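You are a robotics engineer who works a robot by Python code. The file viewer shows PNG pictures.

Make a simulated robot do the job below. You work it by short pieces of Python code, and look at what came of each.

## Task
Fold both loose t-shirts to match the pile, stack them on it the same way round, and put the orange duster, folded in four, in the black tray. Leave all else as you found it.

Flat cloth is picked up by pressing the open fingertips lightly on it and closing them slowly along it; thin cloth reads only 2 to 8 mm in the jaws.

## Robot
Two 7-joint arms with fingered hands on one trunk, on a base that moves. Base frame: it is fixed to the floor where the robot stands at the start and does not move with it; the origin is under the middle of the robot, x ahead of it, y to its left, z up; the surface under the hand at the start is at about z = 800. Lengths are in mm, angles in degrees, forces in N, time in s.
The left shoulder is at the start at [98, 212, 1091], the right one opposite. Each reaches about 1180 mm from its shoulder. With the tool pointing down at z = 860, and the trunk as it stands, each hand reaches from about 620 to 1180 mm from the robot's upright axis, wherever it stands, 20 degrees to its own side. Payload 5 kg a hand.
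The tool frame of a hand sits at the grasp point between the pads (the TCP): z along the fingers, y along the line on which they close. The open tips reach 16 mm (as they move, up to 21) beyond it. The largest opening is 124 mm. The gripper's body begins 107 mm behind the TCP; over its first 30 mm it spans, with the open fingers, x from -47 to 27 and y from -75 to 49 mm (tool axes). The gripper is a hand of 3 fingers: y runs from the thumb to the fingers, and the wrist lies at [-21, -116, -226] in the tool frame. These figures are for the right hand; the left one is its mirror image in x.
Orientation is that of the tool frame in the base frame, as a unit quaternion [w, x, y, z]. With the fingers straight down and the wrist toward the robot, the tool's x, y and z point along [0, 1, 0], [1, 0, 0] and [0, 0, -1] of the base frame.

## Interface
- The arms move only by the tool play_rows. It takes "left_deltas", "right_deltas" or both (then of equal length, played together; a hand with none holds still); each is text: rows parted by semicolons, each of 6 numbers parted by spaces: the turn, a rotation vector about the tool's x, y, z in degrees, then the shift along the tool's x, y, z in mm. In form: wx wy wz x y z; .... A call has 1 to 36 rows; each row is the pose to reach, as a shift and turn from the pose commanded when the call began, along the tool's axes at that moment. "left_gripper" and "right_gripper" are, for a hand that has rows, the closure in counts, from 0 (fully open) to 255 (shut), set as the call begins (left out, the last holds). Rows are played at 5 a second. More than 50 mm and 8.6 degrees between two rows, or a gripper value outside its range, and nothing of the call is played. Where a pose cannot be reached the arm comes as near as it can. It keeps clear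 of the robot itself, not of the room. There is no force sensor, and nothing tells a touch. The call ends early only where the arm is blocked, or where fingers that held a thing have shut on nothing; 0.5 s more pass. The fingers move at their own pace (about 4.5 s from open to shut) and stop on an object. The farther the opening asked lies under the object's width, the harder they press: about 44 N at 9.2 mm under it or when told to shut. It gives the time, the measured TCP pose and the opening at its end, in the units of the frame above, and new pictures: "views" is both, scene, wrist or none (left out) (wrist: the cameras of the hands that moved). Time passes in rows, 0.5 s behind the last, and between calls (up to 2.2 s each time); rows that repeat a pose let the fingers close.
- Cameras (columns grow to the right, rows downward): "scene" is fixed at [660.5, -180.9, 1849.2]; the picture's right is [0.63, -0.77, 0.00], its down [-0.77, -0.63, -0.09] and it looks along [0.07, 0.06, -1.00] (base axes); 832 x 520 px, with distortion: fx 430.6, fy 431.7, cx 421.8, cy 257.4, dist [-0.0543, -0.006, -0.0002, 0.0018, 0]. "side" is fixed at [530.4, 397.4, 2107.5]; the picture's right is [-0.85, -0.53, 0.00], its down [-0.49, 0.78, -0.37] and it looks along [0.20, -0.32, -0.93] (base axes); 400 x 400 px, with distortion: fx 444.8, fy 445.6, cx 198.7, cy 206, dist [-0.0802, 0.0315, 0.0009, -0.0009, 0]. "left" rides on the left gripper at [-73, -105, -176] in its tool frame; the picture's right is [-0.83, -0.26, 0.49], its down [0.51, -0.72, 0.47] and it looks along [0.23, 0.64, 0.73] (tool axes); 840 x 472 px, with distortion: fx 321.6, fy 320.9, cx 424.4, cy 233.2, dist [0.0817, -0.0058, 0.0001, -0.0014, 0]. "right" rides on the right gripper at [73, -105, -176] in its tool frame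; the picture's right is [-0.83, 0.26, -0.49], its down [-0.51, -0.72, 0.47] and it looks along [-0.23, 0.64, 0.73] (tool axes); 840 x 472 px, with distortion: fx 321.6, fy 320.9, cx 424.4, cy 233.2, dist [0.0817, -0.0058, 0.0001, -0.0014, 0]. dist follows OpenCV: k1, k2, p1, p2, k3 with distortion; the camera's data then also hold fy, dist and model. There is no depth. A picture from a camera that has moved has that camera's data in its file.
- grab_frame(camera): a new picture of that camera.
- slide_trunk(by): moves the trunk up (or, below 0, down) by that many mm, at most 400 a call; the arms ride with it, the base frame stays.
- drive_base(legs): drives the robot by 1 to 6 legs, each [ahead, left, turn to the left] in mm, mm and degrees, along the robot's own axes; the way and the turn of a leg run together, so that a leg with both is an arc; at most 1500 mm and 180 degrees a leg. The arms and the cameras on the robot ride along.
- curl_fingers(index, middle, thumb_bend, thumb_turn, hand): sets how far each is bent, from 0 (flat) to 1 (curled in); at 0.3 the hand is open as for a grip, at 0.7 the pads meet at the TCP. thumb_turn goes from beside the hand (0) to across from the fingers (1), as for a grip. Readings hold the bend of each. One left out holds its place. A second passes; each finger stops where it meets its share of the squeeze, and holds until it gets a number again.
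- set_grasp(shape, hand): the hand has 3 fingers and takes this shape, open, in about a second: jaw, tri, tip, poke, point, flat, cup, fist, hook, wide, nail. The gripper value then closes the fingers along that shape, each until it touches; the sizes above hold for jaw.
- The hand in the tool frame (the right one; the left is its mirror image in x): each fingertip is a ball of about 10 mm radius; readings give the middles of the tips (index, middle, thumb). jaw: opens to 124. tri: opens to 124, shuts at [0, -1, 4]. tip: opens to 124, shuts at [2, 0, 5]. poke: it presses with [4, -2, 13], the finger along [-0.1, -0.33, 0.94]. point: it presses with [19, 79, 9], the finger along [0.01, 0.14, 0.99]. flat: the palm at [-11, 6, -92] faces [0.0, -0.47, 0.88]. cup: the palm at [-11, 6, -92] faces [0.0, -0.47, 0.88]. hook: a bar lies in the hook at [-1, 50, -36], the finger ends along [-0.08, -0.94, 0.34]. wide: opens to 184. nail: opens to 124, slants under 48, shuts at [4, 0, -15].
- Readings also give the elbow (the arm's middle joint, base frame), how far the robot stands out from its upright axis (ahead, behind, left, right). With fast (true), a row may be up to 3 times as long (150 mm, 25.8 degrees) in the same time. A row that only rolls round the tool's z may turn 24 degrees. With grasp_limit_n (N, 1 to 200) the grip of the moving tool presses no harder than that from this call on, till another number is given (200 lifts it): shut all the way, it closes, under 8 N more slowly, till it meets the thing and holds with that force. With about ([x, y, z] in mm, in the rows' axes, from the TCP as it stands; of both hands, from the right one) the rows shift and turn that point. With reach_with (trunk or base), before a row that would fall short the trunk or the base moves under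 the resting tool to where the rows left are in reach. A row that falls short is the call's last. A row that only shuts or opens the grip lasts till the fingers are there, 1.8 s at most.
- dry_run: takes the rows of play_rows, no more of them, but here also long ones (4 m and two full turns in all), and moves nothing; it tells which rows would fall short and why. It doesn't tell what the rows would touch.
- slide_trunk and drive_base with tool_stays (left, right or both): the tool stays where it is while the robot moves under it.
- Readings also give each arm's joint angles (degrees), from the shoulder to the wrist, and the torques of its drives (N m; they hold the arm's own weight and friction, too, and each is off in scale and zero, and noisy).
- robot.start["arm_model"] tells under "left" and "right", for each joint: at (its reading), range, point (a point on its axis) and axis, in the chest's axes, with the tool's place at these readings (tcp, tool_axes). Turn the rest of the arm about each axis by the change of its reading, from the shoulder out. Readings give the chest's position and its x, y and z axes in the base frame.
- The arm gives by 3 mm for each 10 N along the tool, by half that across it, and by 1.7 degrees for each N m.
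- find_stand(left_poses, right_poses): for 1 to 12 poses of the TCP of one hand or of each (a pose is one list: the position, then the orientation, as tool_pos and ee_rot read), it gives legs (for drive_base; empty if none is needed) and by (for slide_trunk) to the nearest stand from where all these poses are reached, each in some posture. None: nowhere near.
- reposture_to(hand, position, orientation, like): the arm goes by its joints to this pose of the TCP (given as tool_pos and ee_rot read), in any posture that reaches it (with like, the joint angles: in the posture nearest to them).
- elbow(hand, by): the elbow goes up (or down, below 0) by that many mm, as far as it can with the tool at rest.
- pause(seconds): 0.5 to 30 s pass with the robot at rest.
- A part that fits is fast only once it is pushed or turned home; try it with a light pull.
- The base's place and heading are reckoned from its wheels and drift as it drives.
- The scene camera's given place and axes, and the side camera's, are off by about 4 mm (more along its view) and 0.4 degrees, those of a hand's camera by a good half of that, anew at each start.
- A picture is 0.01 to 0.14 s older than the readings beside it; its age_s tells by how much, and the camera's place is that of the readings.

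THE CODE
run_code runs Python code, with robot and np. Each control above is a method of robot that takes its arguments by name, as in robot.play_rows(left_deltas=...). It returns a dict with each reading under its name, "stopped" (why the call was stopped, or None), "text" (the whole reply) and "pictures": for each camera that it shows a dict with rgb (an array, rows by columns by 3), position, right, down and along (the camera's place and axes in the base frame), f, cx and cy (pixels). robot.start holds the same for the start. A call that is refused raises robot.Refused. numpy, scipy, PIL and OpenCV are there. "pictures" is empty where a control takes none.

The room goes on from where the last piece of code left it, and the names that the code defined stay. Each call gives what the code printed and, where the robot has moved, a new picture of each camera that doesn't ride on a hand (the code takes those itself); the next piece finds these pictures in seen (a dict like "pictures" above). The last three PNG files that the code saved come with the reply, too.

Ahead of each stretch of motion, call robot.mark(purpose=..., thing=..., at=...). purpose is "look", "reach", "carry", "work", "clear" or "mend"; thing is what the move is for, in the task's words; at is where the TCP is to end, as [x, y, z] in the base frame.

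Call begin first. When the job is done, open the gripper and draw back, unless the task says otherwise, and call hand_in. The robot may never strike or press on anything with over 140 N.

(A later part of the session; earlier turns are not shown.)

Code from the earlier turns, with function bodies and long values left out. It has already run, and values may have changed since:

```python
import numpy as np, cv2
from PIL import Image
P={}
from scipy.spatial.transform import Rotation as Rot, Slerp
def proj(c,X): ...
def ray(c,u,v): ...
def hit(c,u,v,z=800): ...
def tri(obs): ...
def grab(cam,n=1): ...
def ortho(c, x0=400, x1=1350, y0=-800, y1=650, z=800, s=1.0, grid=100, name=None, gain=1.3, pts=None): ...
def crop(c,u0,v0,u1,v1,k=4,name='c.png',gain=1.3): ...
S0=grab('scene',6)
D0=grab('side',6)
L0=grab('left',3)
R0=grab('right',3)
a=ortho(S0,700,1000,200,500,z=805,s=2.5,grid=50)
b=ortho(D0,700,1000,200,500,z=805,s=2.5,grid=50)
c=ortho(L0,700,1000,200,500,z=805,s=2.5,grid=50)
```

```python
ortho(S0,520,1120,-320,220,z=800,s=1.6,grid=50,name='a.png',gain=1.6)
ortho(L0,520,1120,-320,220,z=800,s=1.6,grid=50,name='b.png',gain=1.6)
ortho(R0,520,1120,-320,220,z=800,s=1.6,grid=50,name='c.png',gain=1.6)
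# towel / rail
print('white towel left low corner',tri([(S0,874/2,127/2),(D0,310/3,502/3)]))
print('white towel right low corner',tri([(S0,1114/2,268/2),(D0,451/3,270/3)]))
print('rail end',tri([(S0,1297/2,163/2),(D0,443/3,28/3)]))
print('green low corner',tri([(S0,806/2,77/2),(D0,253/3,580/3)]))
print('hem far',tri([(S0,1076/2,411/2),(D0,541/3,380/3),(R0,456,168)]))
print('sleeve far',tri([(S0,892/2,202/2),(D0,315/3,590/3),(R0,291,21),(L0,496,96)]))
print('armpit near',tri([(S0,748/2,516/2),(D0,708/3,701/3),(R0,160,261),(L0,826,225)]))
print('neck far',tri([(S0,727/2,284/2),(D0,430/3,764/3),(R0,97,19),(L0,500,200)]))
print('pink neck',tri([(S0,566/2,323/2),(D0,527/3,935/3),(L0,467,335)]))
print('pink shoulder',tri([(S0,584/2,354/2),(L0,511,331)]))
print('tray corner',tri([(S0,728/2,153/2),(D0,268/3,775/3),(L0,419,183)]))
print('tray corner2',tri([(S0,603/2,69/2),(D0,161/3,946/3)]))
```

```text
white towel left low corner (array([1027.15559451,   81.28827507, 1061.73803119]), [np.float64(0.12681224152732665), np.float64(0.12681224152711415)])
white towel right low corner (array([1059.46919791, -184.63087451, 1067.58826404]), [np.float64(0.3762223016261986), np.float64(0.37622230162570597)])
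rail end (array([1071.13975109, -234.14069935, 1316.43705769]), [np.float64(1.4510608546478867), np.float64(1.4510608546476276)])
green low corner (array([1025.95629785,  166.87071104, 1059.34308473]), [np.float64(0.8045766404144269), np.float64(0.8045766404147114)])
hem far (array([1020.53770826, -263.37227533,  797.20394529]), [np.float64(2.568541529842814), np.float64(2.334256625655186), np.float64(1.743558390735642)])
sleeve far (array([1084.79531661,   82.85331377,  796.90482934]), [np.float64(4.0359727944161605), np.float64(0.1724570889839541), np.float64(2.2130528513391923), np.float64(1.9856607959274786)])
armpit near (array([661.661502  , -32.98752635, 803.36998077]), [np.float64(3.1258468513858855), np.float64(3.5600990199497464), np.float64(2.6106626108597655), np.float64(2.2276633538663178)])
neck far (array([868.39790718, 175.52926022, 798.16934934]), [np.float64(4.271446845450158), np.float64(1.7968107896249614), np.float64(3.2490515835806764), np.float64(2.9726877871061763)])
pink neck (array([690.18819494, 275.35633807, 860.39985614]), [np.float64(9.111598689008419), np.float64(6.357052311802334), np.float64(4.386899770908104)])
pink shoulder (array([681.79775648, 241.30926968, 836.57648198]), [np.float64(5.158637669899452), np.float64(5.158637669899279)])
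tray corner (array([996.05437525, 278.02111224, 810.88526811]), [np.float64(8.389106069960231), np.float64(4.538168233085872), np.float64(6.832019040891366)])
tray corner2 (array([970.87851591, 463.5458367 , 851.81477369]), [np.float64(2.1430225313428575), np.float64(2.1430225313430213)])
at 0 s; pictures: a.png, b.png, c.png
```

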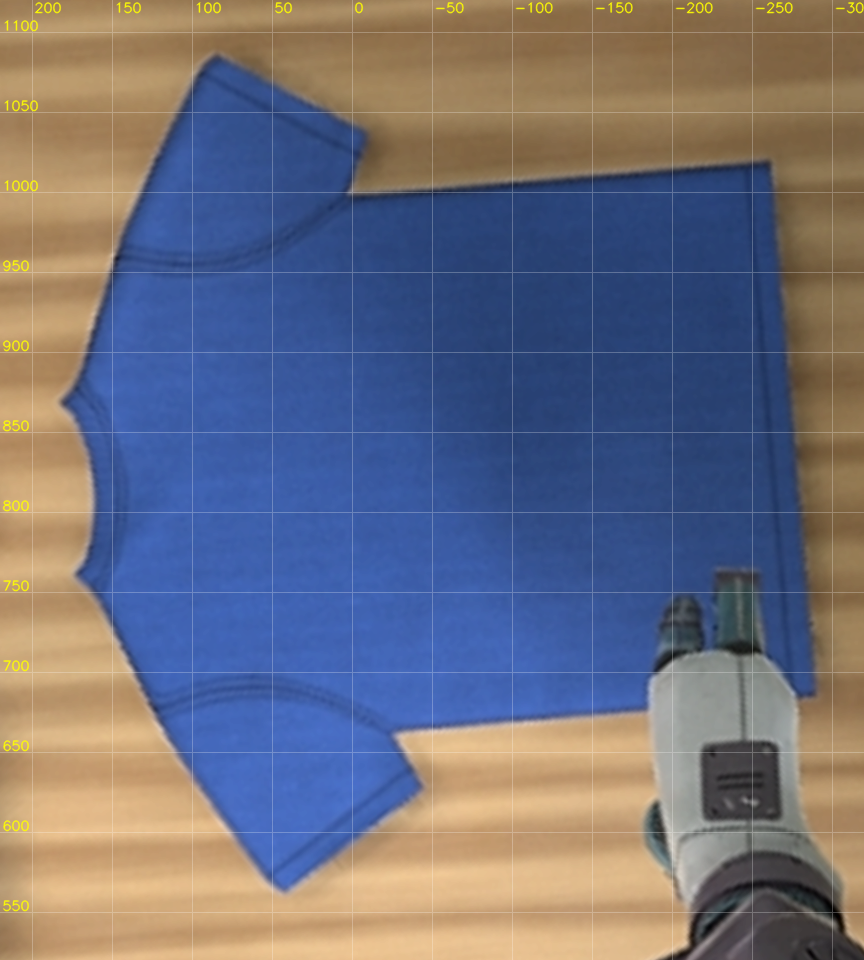

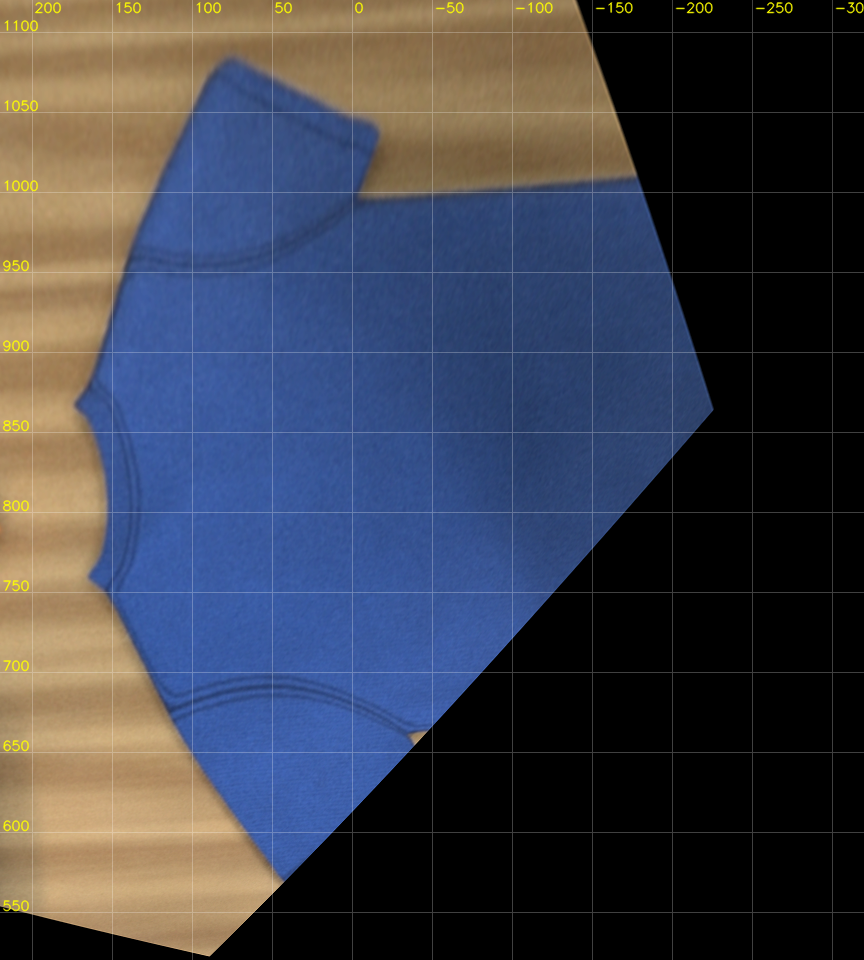

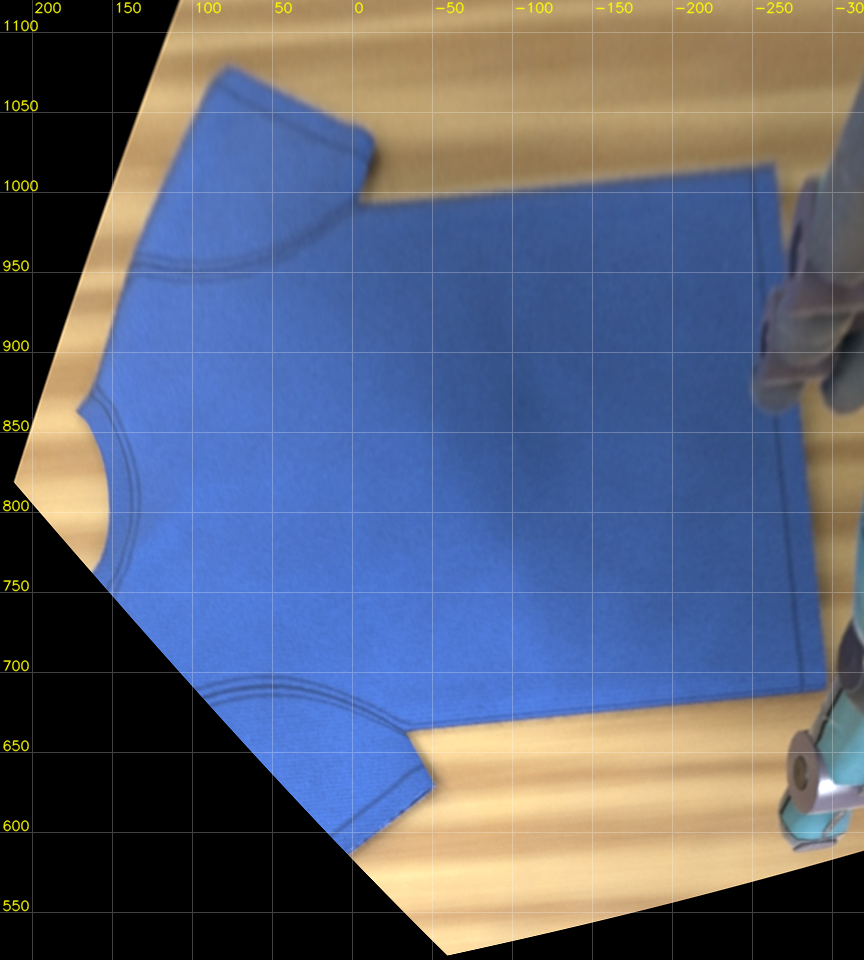

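```python
ST=dict(robot.start)
def q2R(q): return Rot.from_quat([q[1],q[2],q[3],q[0]])
def R2q(R): q=R.as_quat(); return [q[3],q[0],q[1],q[2]]
RD=Rot.from_matrix(np.array([[0,1,0],[1,0,0],[0,0,-1.]]).T)
def ori(yaw=0,pitch=0,roll=0):
    # yaw: direction of tool y; pitch>0: fingers point toward tool +y (away from wrist); roll about tool y
    return Rot.from_euler('z',yaw,degrees=True)*RD*Rot.from_euler('x',-pitch,degrees=True)*Rot.from_euler('y',roll,degrees=True)
print(ori(0,30).as_matrix().round(2), ori(0,0,20).as_matrix().round(2))
CMD={h:(np.array(ST[h+'_tool_pos'],float),q2R(ST[h+'_ee_rot'])) for h in ['left','right']}
def rows_txt(h,poses,base=None):
    p0,R0_=base or CMD[h]; out=[]
    for p,R in poses:
        w=(R0_.inv()*R).as_rotvec(degrees=True); d=R0_.inv().apply(np.array(p,float)-p0)
        out.append(' '.join('%.3f'%v for v in list(w)+list(d)))
    return '; '.join(out)
r=robot.dry_run(left_deltas=rows_txt('left',[([1055,30,900],ori(0)),([1055,30,815],ori(0)),([790,10,830],ori(0,30)),([600,-10,815],ori(0))]),
 right_deltas=rows_txt('right',[([1000,-250,900],ori(0)),([1000,-250,815],ori(0)),([870,-270,830],ori(0,30)),([700,-280,815],ori(0))]))
print(r)
```

```text
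[[ 0.    0.87  0.5 ]
 [ 1.    0.    0.  ]
 [ 0.    0.5  -0.87]] [[ 0.    1.    0.  ]
 [ 0.94  0.    0.34]
 [ 0.34  0.   -0.94]]
{'stopped': None, 'text': 'every row is in reach\nleft fingertips at the last pose, as now bent (base frame): [[671.0, -19.0, 811.0], [671.0, 6.0, 810.0], [528.0, -10.0, 813.0]]\nright fingertips at the last pose, as now bent (base frame): [[771.0, -271.0, 811.0], [772.0, -296.0, 810.0], [628.0, -280.0, 813.0]]', 'every row is in reach': '', 'left fingertips at the last pose, as now bent (base frame)': [[671.0, -19.0, 811.0], [671.0, 6.0, 810.0], [528.0, -10.0, 813.0]], 'right fingertips at the last pose, as now bent (base frame)': [[771.0, -271.0, 811.0], [772.0, -296.0, 810.0], [628.0, -280.0, 813.0]], 'pictures': {}}
at 0 s; pictures: scene, side
```

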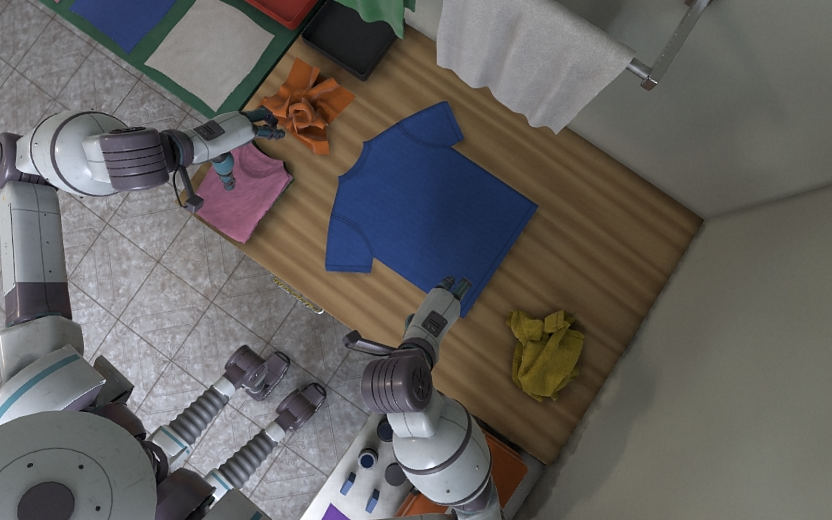

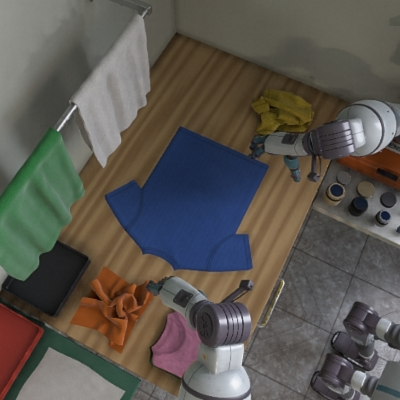

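```python
from scipy.interpolate import PchipInterpolator, CubicSpline
from scipy.spatial.transform import RotationSpline
AM=robot.start['arm_model']
def fk(h,q,st=None):
    st=st or ST; m=AM[h]; C=np.array(st['chest axes']).T; c0=np.array(st['chest position'])
    Rr=np.eye(3); t=np.zeros(3); pts=[];axs=[]
    for i in range(7):
        p=Rr@np.array(m['point'][i])+t; a=Rr@np.array(m['axis'][i]); a/=np.linalg.norm(a)
        pts.append(C@p+c0); axs.append(C@a)
        Q=Rot.from_rotvec(a*np.radians(q[i]-m['at'][i])).as_matrix()
        Rr=Q@Rr; t=Q@(t-p)+p
    return C@(Rr@np.array(m['tcp'])+t)+c0, Rot.from_matrix(C@Rr@np.array(m['tool_axes']).T), np.array(pts), np.array(axs)
def ik(h,p,R,q,st=None,it=40):
    q=np.array(q,float); rg=np.array(AM[h]['range'])
    for k in range(it):
        x,Q,pts,axs=fk(h,q,st); e=np.r_[p-x,(R*Q.inv()).as_rotvec()*250]
        if np.linalg.norm(e)<0.3: break
        J=np.vstack([np.cross(axs,x-pts).T,axs.T*250])
        mg=np.minimum(q-rg[:,0],rg[:,1]-q); W=np.diag(np.clip(mg/25,0.02,1))
        dq=np.degrees(W@J.T@np.linalg.solve(J@W@J.T+25*np.eye(6),e)); dq*=min(1,8/np.abs(dq).max())
        q=np.clip(q+dq,rg[:,0],rg[:,1])
    return q,np.linalg.norm(e),pts
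def predict(h,poses,q=None,st=None,every=4):
    q=q if q is not None else (st or ST)[h+'_joint angles']
    for i,(p,R) in enumerate(poses):
        q,e,pts=ik(h,np.array(p,float),R,q,st)
        if i%every==0 or i==len(poses)-1 or e>2: print(h,i,np.round(p),'err %.0f'%e,'q',q.round(),'elb',pts[3].round(),'wr',pts[5].round())
    return q
def curve(keys,ts=None):
    P=np.array([k[0] for k in keys],float); Rs=[k[1] for k in keys]
    if ts is None:
        d=[max(np.linalg.norm(P[i+1]-P[i]),(Rs[i].inv()*Rs[i+1]).magnitude()*300,1e-3) for i in range(len(P)-1)]
        ts=np.r_[0,np.cumsum(d)]; ts=ts/ts[-1]
    fp=PchipInterpolator(ts,P); Q=np.array([R.as_quat() for R in Rs])
    for i in range(1,len(Q)):
        if Q[i]@Q[i-1]<0: Q[i]*=-1
    fq=PchipInterpolator(ts,Q)
    return lambda s:(fp(s),Rot.from_quat(fq(s)))
def ease(n,a=0.2):
    t=(np.arange(n)+0.5)/n; v=np.minimum(1,np.minimum(t,1-t)/a*0.8+0.2) if a>0 else np.ones(n); s=np.cumsum(v); return s/s[-1]
def plan(L=None,R=None,v=42,w=7.5,ts=None,nmin=2,a=0.2,base=None):
    base=base or CMD
    cs={h:curve([base[h]]+k,ts) for h,k in (('left',L),('right',R)) if k}
    for n in range(nmin,400):
        out={h:[c(s) for s in ease(n,a)] for h,c in cs.items()}; ok=True
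        for h,ps in out.items():
            pp=[base[h]]+ps
            for i in range(n):
                if np.linalg.norm(pp[i+1][0]-pp[i][0])>v or np.degrees((pp[i][1].inv()*pp[i+1][1]).magnitude())>w: ok=False;break
            if not ok: break
        if ok: return out
LOG=[]
def show(r=None,hs=('left','right')):
    r=r or ST
    for h in hs:
        p=np.array(r[h+'_tool_pos']);R=q2R(r[h+'_ee_rot'])
        print(h,'pos',p,'err',(p-CMD[h][0]).round(1),'rerr',(CMD[h][1].inv()*R).as_rotvec(degrees=True).round(1),'gap',r[h+'_finger_gap'],'elb',np.round(r[h+'_elbow']))
        print('   tips',r[h+'_fingertips'],'z',(R.apply(r[h+'_fingertips'])+p)[:,2].round(1),'q',np.round(r[h+'_joint angles']),'tq',r[h+'_joint torques'])
def resync(hs=('left','right')):
    for h in hs: CMD[h]=(np.array(ST[h+'_tool_pos'],float),q2R(ST[h+'_ee_rot']))
def upd(r):
    ST.update({k:v for k,v in r.items() if k!='pictures'}); LOG.append(dict(ST))
def play(out,lg=None,rg=None,quiet=False,**kw):
    n=len(next(iter(out.values()))); k=int(np.ceil(n/36)); sz=int(np.ceil(n/k))
    for i in range(0,n,sz):
        a={h+'_deltas':rows_txt(h,ps[i:i+sz]) for h,ps in out.items()}
        if i==0:
            if lg is not None: a['left_gripper']=int(lg)
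            if rg is not None: a['right_gripper']=int(rg)
        r=robot.play_rows(**a,**kw); upd(r)
        for h,ps in out.items(): CMD[h]=(np.array(ps[min(i+sz,n)-1][0],float),ps[min(i+sz,n)-1][1])
        if r['stopped']:
            print('STOPPED',r['stopped']); print(r['text']); show(); resync(out.keys()); raise RuntimeError('stopped')
    if not quiet: print('t',r['clock'],'rows',n); show(r,out.keys())
    return r
def dry(out,base=None):
    n=len(next(iter(out.values()))); idx=np.unique(np.linspace(0,n-1,min(n,36)).round().astype(int))
    t=robot.dry_run(**{h+'_deltas':rows_txt(h,[ps[i] for i in idx]) for h,ps in out.items()})['text']
    print('\n'.join(l for l in t.split('\n') if 'fingertips at' not in l))
def fix(c,d):
    c=dict(c); c['position']=c['position']+np.array(d,float); return c
def scene(n=4): return fix(grab('scene',n),[-1,-7,0])
def side(n=4): return fix(grab('side',n),[-5,-1,0])
class Fr:
    def __init__(s,o,yaw): s.o=np.array(o,float); s.yaw=yaw; a=np.radians(yaw); s.u=np.array([np.cos(a),np.sin(a)]); s.v=np.array([-np.sin(a),np.cos(a)])
    def __call__(s,u,v,z): return np.r_[s.o+u*s.u+v*s.v,z]
    def inv(s,p): d=np.array(p[:2],float)-s.o; return np.array([d@s.u,d@s.v])
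B=Fr([853.5,-280],5.2)
pl=B(196,306,850); pr=B(133,28,850); print(pl,pr)
o=plan(L=[(pl+[-130,70,70],ori(4)),(pl,ori(5.2))],R=[(pr+[-130,5,55],ori(4)),(pr,ori(5.2))])
dry(o); predict('left',o['left']); predict('right',o['right'])
robot.mark(purpose='reach',thing='blue t-shirt: far sleeve and hem corner',at=list(B(196,306,818)))
r=play(o,lg=163,rg=178)
print(r['text'])
Lc=grab('left');Rc=grab('right')
Image.fromarray(np.vstack([Lc['rgb'],Rc['rgb']])).save('a.png')
```

```text
[1020.95977259   42.5046117   850.        ] [ 983.41491277 -240.06110367  850.        ]
every row is in reach
left 0 [ 675.  246. 1004.] err 0 q [106.  58. -47. 125.  64. -98.  54.] elb [ 363.  606. 1023.] wr [ 561.  268. 1230.]
left 4 [794. 170. 962.] err 0 q [108.  43. -54. 110.  52. -96.  54.] elb [455. 518. 997.] wr [ 678.  186. 1187.]
left 8 [925.  94. 904.] err 0 q [109.  28. -60.  87.  43. -88.  51.] elb [521. 411. 984.] wr [ 808.  106. 1129.]
left 12 [1021.   43.  850.] err 0 q [111.  16. -63.  63.  40. -77.  46.] elb [556. 313. 987.] wr [ 904.   53. 1076.]
right 0 [ 669. -217.  959.] err 0 q [  96.   52.  -40.  128. -124.  103. -126.] elb [ 380. -577.  958.] wr [ 555. -239. 1185.]
right 4 [ 779. -230.  929.] err 0 q [  95.   47.  -41.  112. -129.   94. -138.] elb [ 407. -546.  940.] wr [ 665. -257. 1155.]
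right 8 [ 897. -237.  888.] err 0 q [  98.   40.  -45.   93. -132.   84. -149.] elb [ 450. -497.  934.] wr [ 784. -268. 1114.]
right 12 [ 983. -240.  850.] err 0 q [ 101.   33.  -47.   75. -134.   76. -157.] elb [ 487. -448.  939.] wr [ 870. -272. 1075.]
t 3.1 rows 13
left pos [1020.8   43.4  850.8] err [-0.2  0.9  0.8] rerr [ 0.1  0.1 -0.2] gap 45.5 elb [556. 312. 988.]
   tips [[-8.3, 32.2, 4.9], [15.5, 32.1, 4.8], [0.3, -33.0, 3.1]] z [845.8 846.  847.7] q [111.  16. -63.  63.  40. -77.  46.] tq [49.15, 4.17, 14.48, 9.04, -1.13, 0.89, 0.18]
right pos [ 983.7 -240.2  851.9] err [ 0.3 -0.1  1.9] rerr [-0.1 -0.1  0.1] gap 36.0 elb [ 487. -451.  944.]
   tips [[7.4, 27.8, 4.5], [-14.6, 28.7, 4.9], [-0.6, -29.6, 3.4]] z [847.4 847.1 848.5] q [ 102.   33.  -48.   75. -133.   76. -156.] tq [43.75, 1.1, 11.92, 5.52, -0.13, -1.69, 0.14]
clock: 3.1
left_tool_pos: [1020.8, 43.4, 850.8]
left_ee_rot: [-0.001, 0.673, 0.74, 0.0]
left_finger_gap: 45.5
left_shape: jaw
left_bend: [0.56, 0.56, 0.55, 1.0]
left_fingertips: [[-8.3, 32.2, 4.9], [15.5, 32.1, 4.8], [0.3, -33.0, 3.1]]
left_joint angles: [111.2, 15.9, -62.6, 63.0, 39.9, -77.4, 46.1]
left_joint torques: [49.15, 4.17, 14.48, 9.04, -1.13, 0.89, 0.18]
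left_elbow: [556.0, 312.0, 988.0]
right_tool_pos: [983.7, -240.2, 851.9]
right_ee_rot: [0.001, 0.675, 0.738, 0.0]
right_finger_gap: 36.0
right_shape: jaw
right_bend: [0.58, 0.58, 0.58, 1.0]
right_fingertips: [[7.4, 27.8, 4.5], [-14.6, 28.7, 4.9], [-0.6, -29.6, 3.4]]
right_joint angles: [101.9, 33.1, -48.3, 74.9, -133.1, 75.7, -156.5]
right_joint torques: [43.75, 1.1, 11.92, 5.52, -0.13, -1.69, 0.14]
right_elbow: [487.0, -451.1, 944.0]
left joints allow a turn about the tool's z of: [80.0, -70.0]
right joints allow a turn about the tool's z of: [120.0, -10.0]
trunk travel left (down, up): [-280.0, 284.0]
robot x, y, heading: [-1.5, 2.6, -0.0]
stands out: [1100.0, 300.0, 410.0, 550.0]
chest position: [81.5, -0.0, 1102.8]
chest axes: [[0.81, 0.0, -0.5864], [-0.0001, 1.0, -0.0001], [0.5864, 0.0001, 0.81]]
at 3 s; pictures: scene, side, a.png
```

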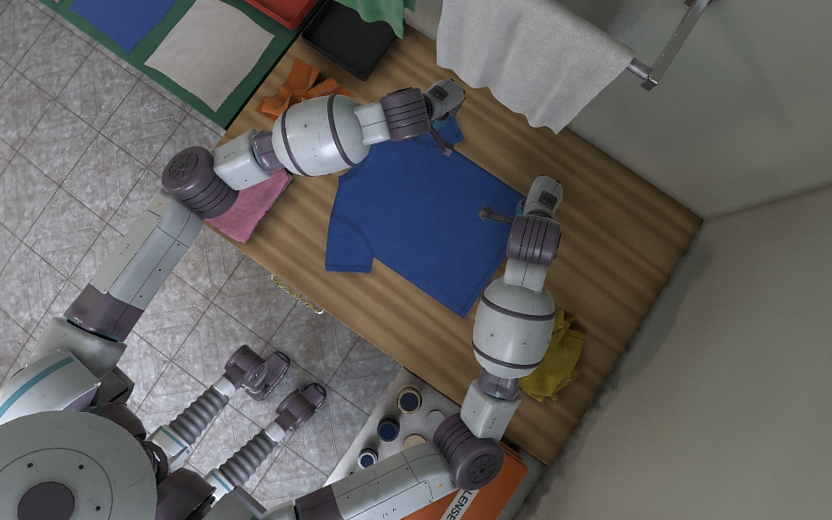

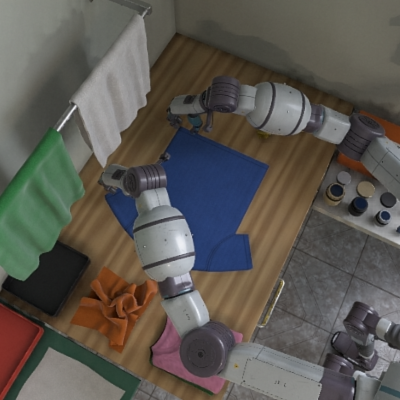

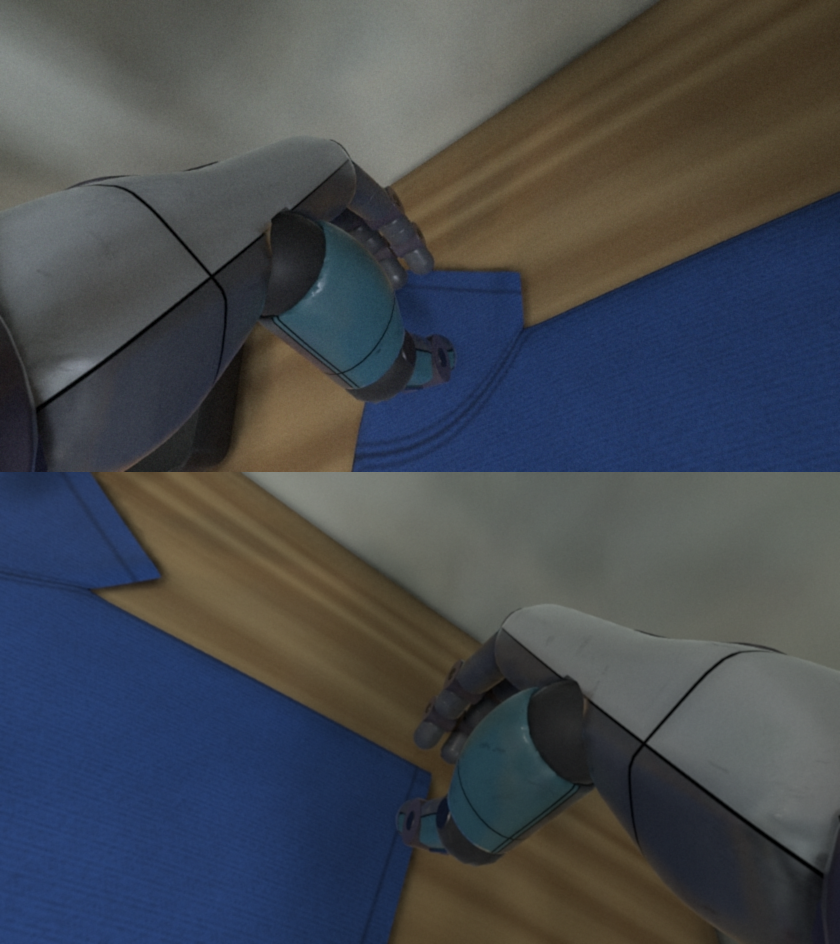

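```python
def tips(h,r=None):
    r=r or ST; return q2R(r[h+'_ee_rot']).apply(r[h+'_fingertips'])+np.array(r[h+'_tool_pos'])
a=ortho(Lc,920,1120,-80,120,s=3.5,grid=20,pts=tips('left'),gain=1.7)
b=ortho(Rc,880,1080,-330,-130,s=3.5,grid=20,pts=tips('right'),gain=1.7)
Image.fromarray(np.hstack([a,b])).save('a.png')
print(tri([(L0,565,83),(Lc,525,329),(R0,317,81),(Rc,91,590-472)]))
print(tri([(R0,456,168),(Rc,431,773-472)]))
print(tri([(Lc,525,329),(Rc,91,590-472)]))
print(tri([(Lc,520,272),(Rc,160,577-472)]))
robot.pause(seconds=0.5) if False else None
```

```text
(array([997.52701732,  -5.1838725 , 799.40459238]), [np.float64(4.61896280309642), np.float64(1.2548524215662327), np.float64(3.338868860348928), np.float64(1.9129770743256689)])
(array([1021.15358329, -265.31489963,  795.55422647]), [np.float64(0.1986324614967868), np.float64(0.19863246149691832)])
(array([997.80405261,  -3.30847567, 795.78903438]), [np.float64(0.47775217143876014), np.float64(0.47775217143891824)])
(array([1034.21410071,  -16.01116774,  800.49988989]), [np.float64(2.271741284200538), np.float64(2.2717412842007536)])
at 3 s; pictures: a.png
```

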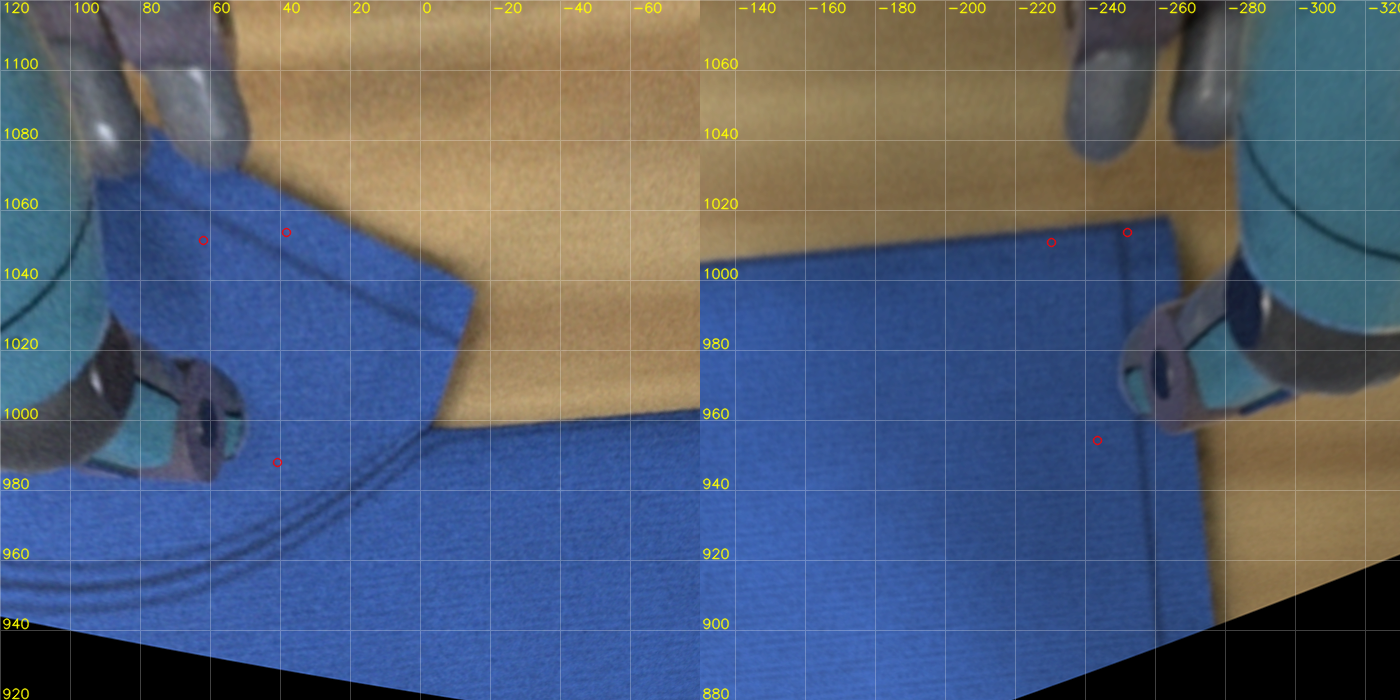

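View /workdir/runs/start0/a.png

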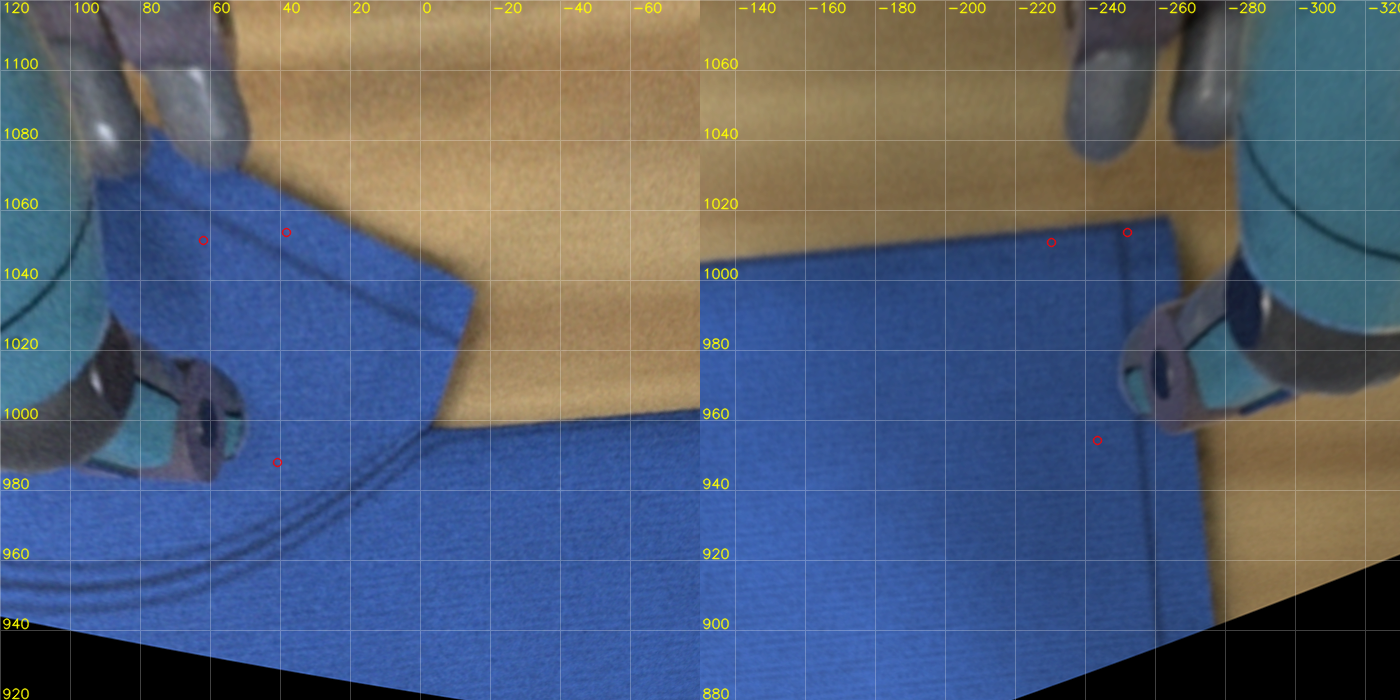

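```python
o=plan(L=[(B(194,306,816),ori(5.2,1.3))],R=[(B(131,28,816),ori(5.2,1.3))],v=12)
r=play(o)
o=plan(L=[(B(194,306,812),ori(5.2,1.3))],R=[(B(131,28,812),ori(5.2,1.3))],v=3)
r=play(o)
Lc=grab('left');Rc=grab('right')
def wr(name='a.png',n=1,k=2):
    global Lc,Rc
    Lc=grab('left',n);Rc=grab('right',n)
    a=crop(Lc,230,150,650,472,k,'t.png',1.6); b=crop(Rc,190,150,610,472,k,'t.png',1.6)
    import os; os.remove('t.png')
    Image.fromarray(np.hstack([a,b])).save(name)
wr()
```

```text
STOPPED stopped in row 4 (right hand): the arm was blocked; the commanded pose is now the measured one
clock: 5.3
left_tool_pos: [1019.7, 41.6, 819.6]
left_ee_rot: [0.005, 0.674, 0.739, 0.006]
left_finger_gap: 45.5
left_shape: jaw
left_bend: [0.56, 0.56, 0.55, 1.0]
left_fingertips: [[-8.3, 32.2, 4.9], [15.5, 32.1, 4.8], [0.3, -33.0, 3.1]]
left_joint angles: [108.8, 16.4, -62.9, 64.2, 37.7, -75.4, 47.4]
left_joint torques: [48.96, 4.01, 14.33, 9.73, -1.2, 0.71, 0.21]
left_elbow: [551.0, 315.0, 968.0]
right_tool_pos: [983.9, -240.3, 826.6]
right_ee_rot: [0.008, 0.674, 0.738, 0.006]
right_finger_gap: 36.0
right_shape: jaw
right_bend: [0.58, 0.58, 0.58, 1.0]
right_fingertips: [[7.4, 27.8, 4.5], [-14.6, 28.7, 4.9], [-0.6, -29.6, 3.4]]
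right_joint angles: [101.9, 34.9, -52.7, 75.7, -132.1, 71.3, -154.2]
right_joint torques: [46.02, 4.74, 13.5, 5.52, -0.03, -1.71, 0.11]
right_elbow: [479.9, -462.1, 944.1]
left joints allow a turn about the tool's z of: [80.0, -70.0]
right joints allow a turn about the tool's z of: [120.0, -10.0]
trunk travel left (down, up): [-279.0, 284.0]
robot x, y, heading: [-1.3, 2.3, -0.0]
stands out: [1100.0, 300.0, 410.0, 560.0]
chest position: [82.2, -0.5, 1102.3]
chest axes: [[0.8095, -0.0003, -0.5871], [0.0005, 1.0, 0.0001], [0.5871, -0.0004, 0.8095]]
stopped in row 4 (right hand): the arm was blocked; the commanded pose is now the measured one
left pos [1019.7   41.6  819.6] err [ 0.7 -0.7  3.6] rerr [ 0.4  0.  -0.1] gap 45.5 elb [551. 315. 968.]
   tips [[-8.3, 32.2, 4.9], [15.5, 32.1, 4.8], [0.3, -33.0, 3.1]] z [815.2 815.3 816. ] q [109.  16. -63.  64.  38. -75.  47.] tq [48.96, 4.01, 14.33, 9.73, -1.2, 0.71, 0.21]
right pos [ 983.9 -240.3  826.6] err [ 2.5 -0.1 10.6] rerr [ 0.2 -0.2  0. ] gap 36.0 elb [ 480. -462.  944.]
   tips [[7.4, 27.8, 4.5], [-14.6, 28.7, 4.9], [-0.6, -29.6, 3.4]] z [822.6 822.3 822.6] q [ 102.   35.  -53.   76. -132.   71. -154.] tq [46.02, 4.74, 13.5, 5.52, -0.03, -1.71, 0.11]
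Traceback (most recent call last):
  File "code8", line 3, in <module>
    r=play(o)
  File "code6", line 74, in play
    print('STOPPED',r['stopped']); print(r['text']); show(); resync(out.keys()); raise RuntimeError('stopped')
                                                                                 ^^^^^^^^^^^^^^^^^^^^^^^^^^^^^
RuntimeError: stopped
at 5 s; pictures: scene, side
```

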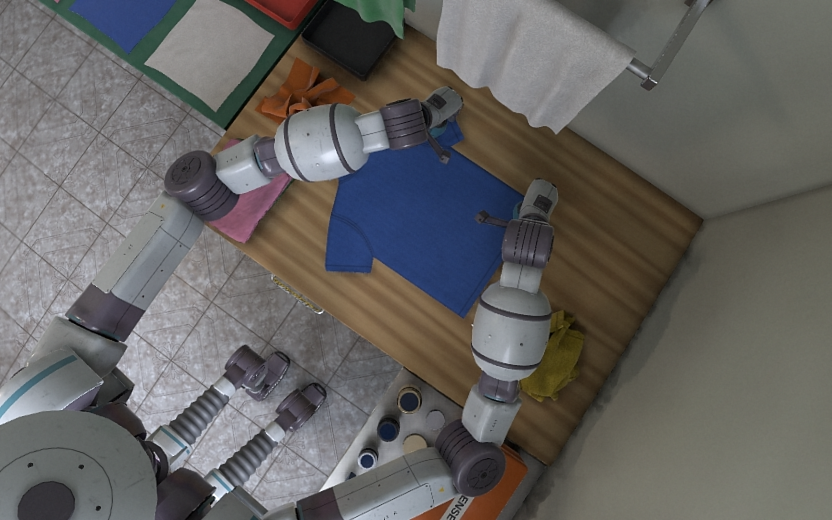

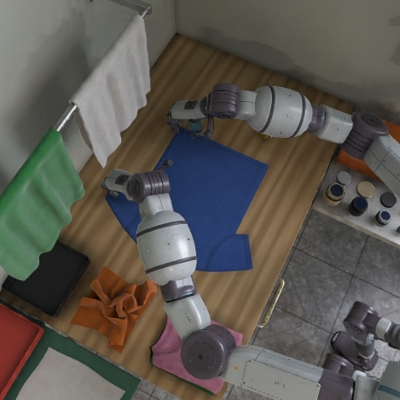

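```python
S1=grab('scene',4);D1=grab('side',4)
a=crop(S0,300,350,600,520,4,'a.png',1.5);b=crop(S1,300,350,600,520,4,'a.png',1.5)
Image.fromarray(np.vstack([a,b])).save('a.png')
a=crop(D0,290,80,400,270,6,'b.png',1.5);b=crop(D1,290,80,400,270,6,'b.png',1.5)
Image.fromarray(np.hstack([a,b])).save('b.png')
print(proj(S1,ST['right_elbow']),proj(D1,ST['right_elbow']))
for l in LOG: print(l['right_joint torques'],l['right_elbow'])
```

```text
[472.36480045 453.02905805] [362.70824234 136.22481177]
[43.75, 1.1, 11.92, 5.52, -0.13, -1.69, 0.14] [487.0, -451.1, 944.0]
[46.02, 4.74, 13.5, 5.52, -0.03, -1.71, 0.11] [479.9, -462.1, 944.1]
at 5 s; pictures: a.png, b.png
```

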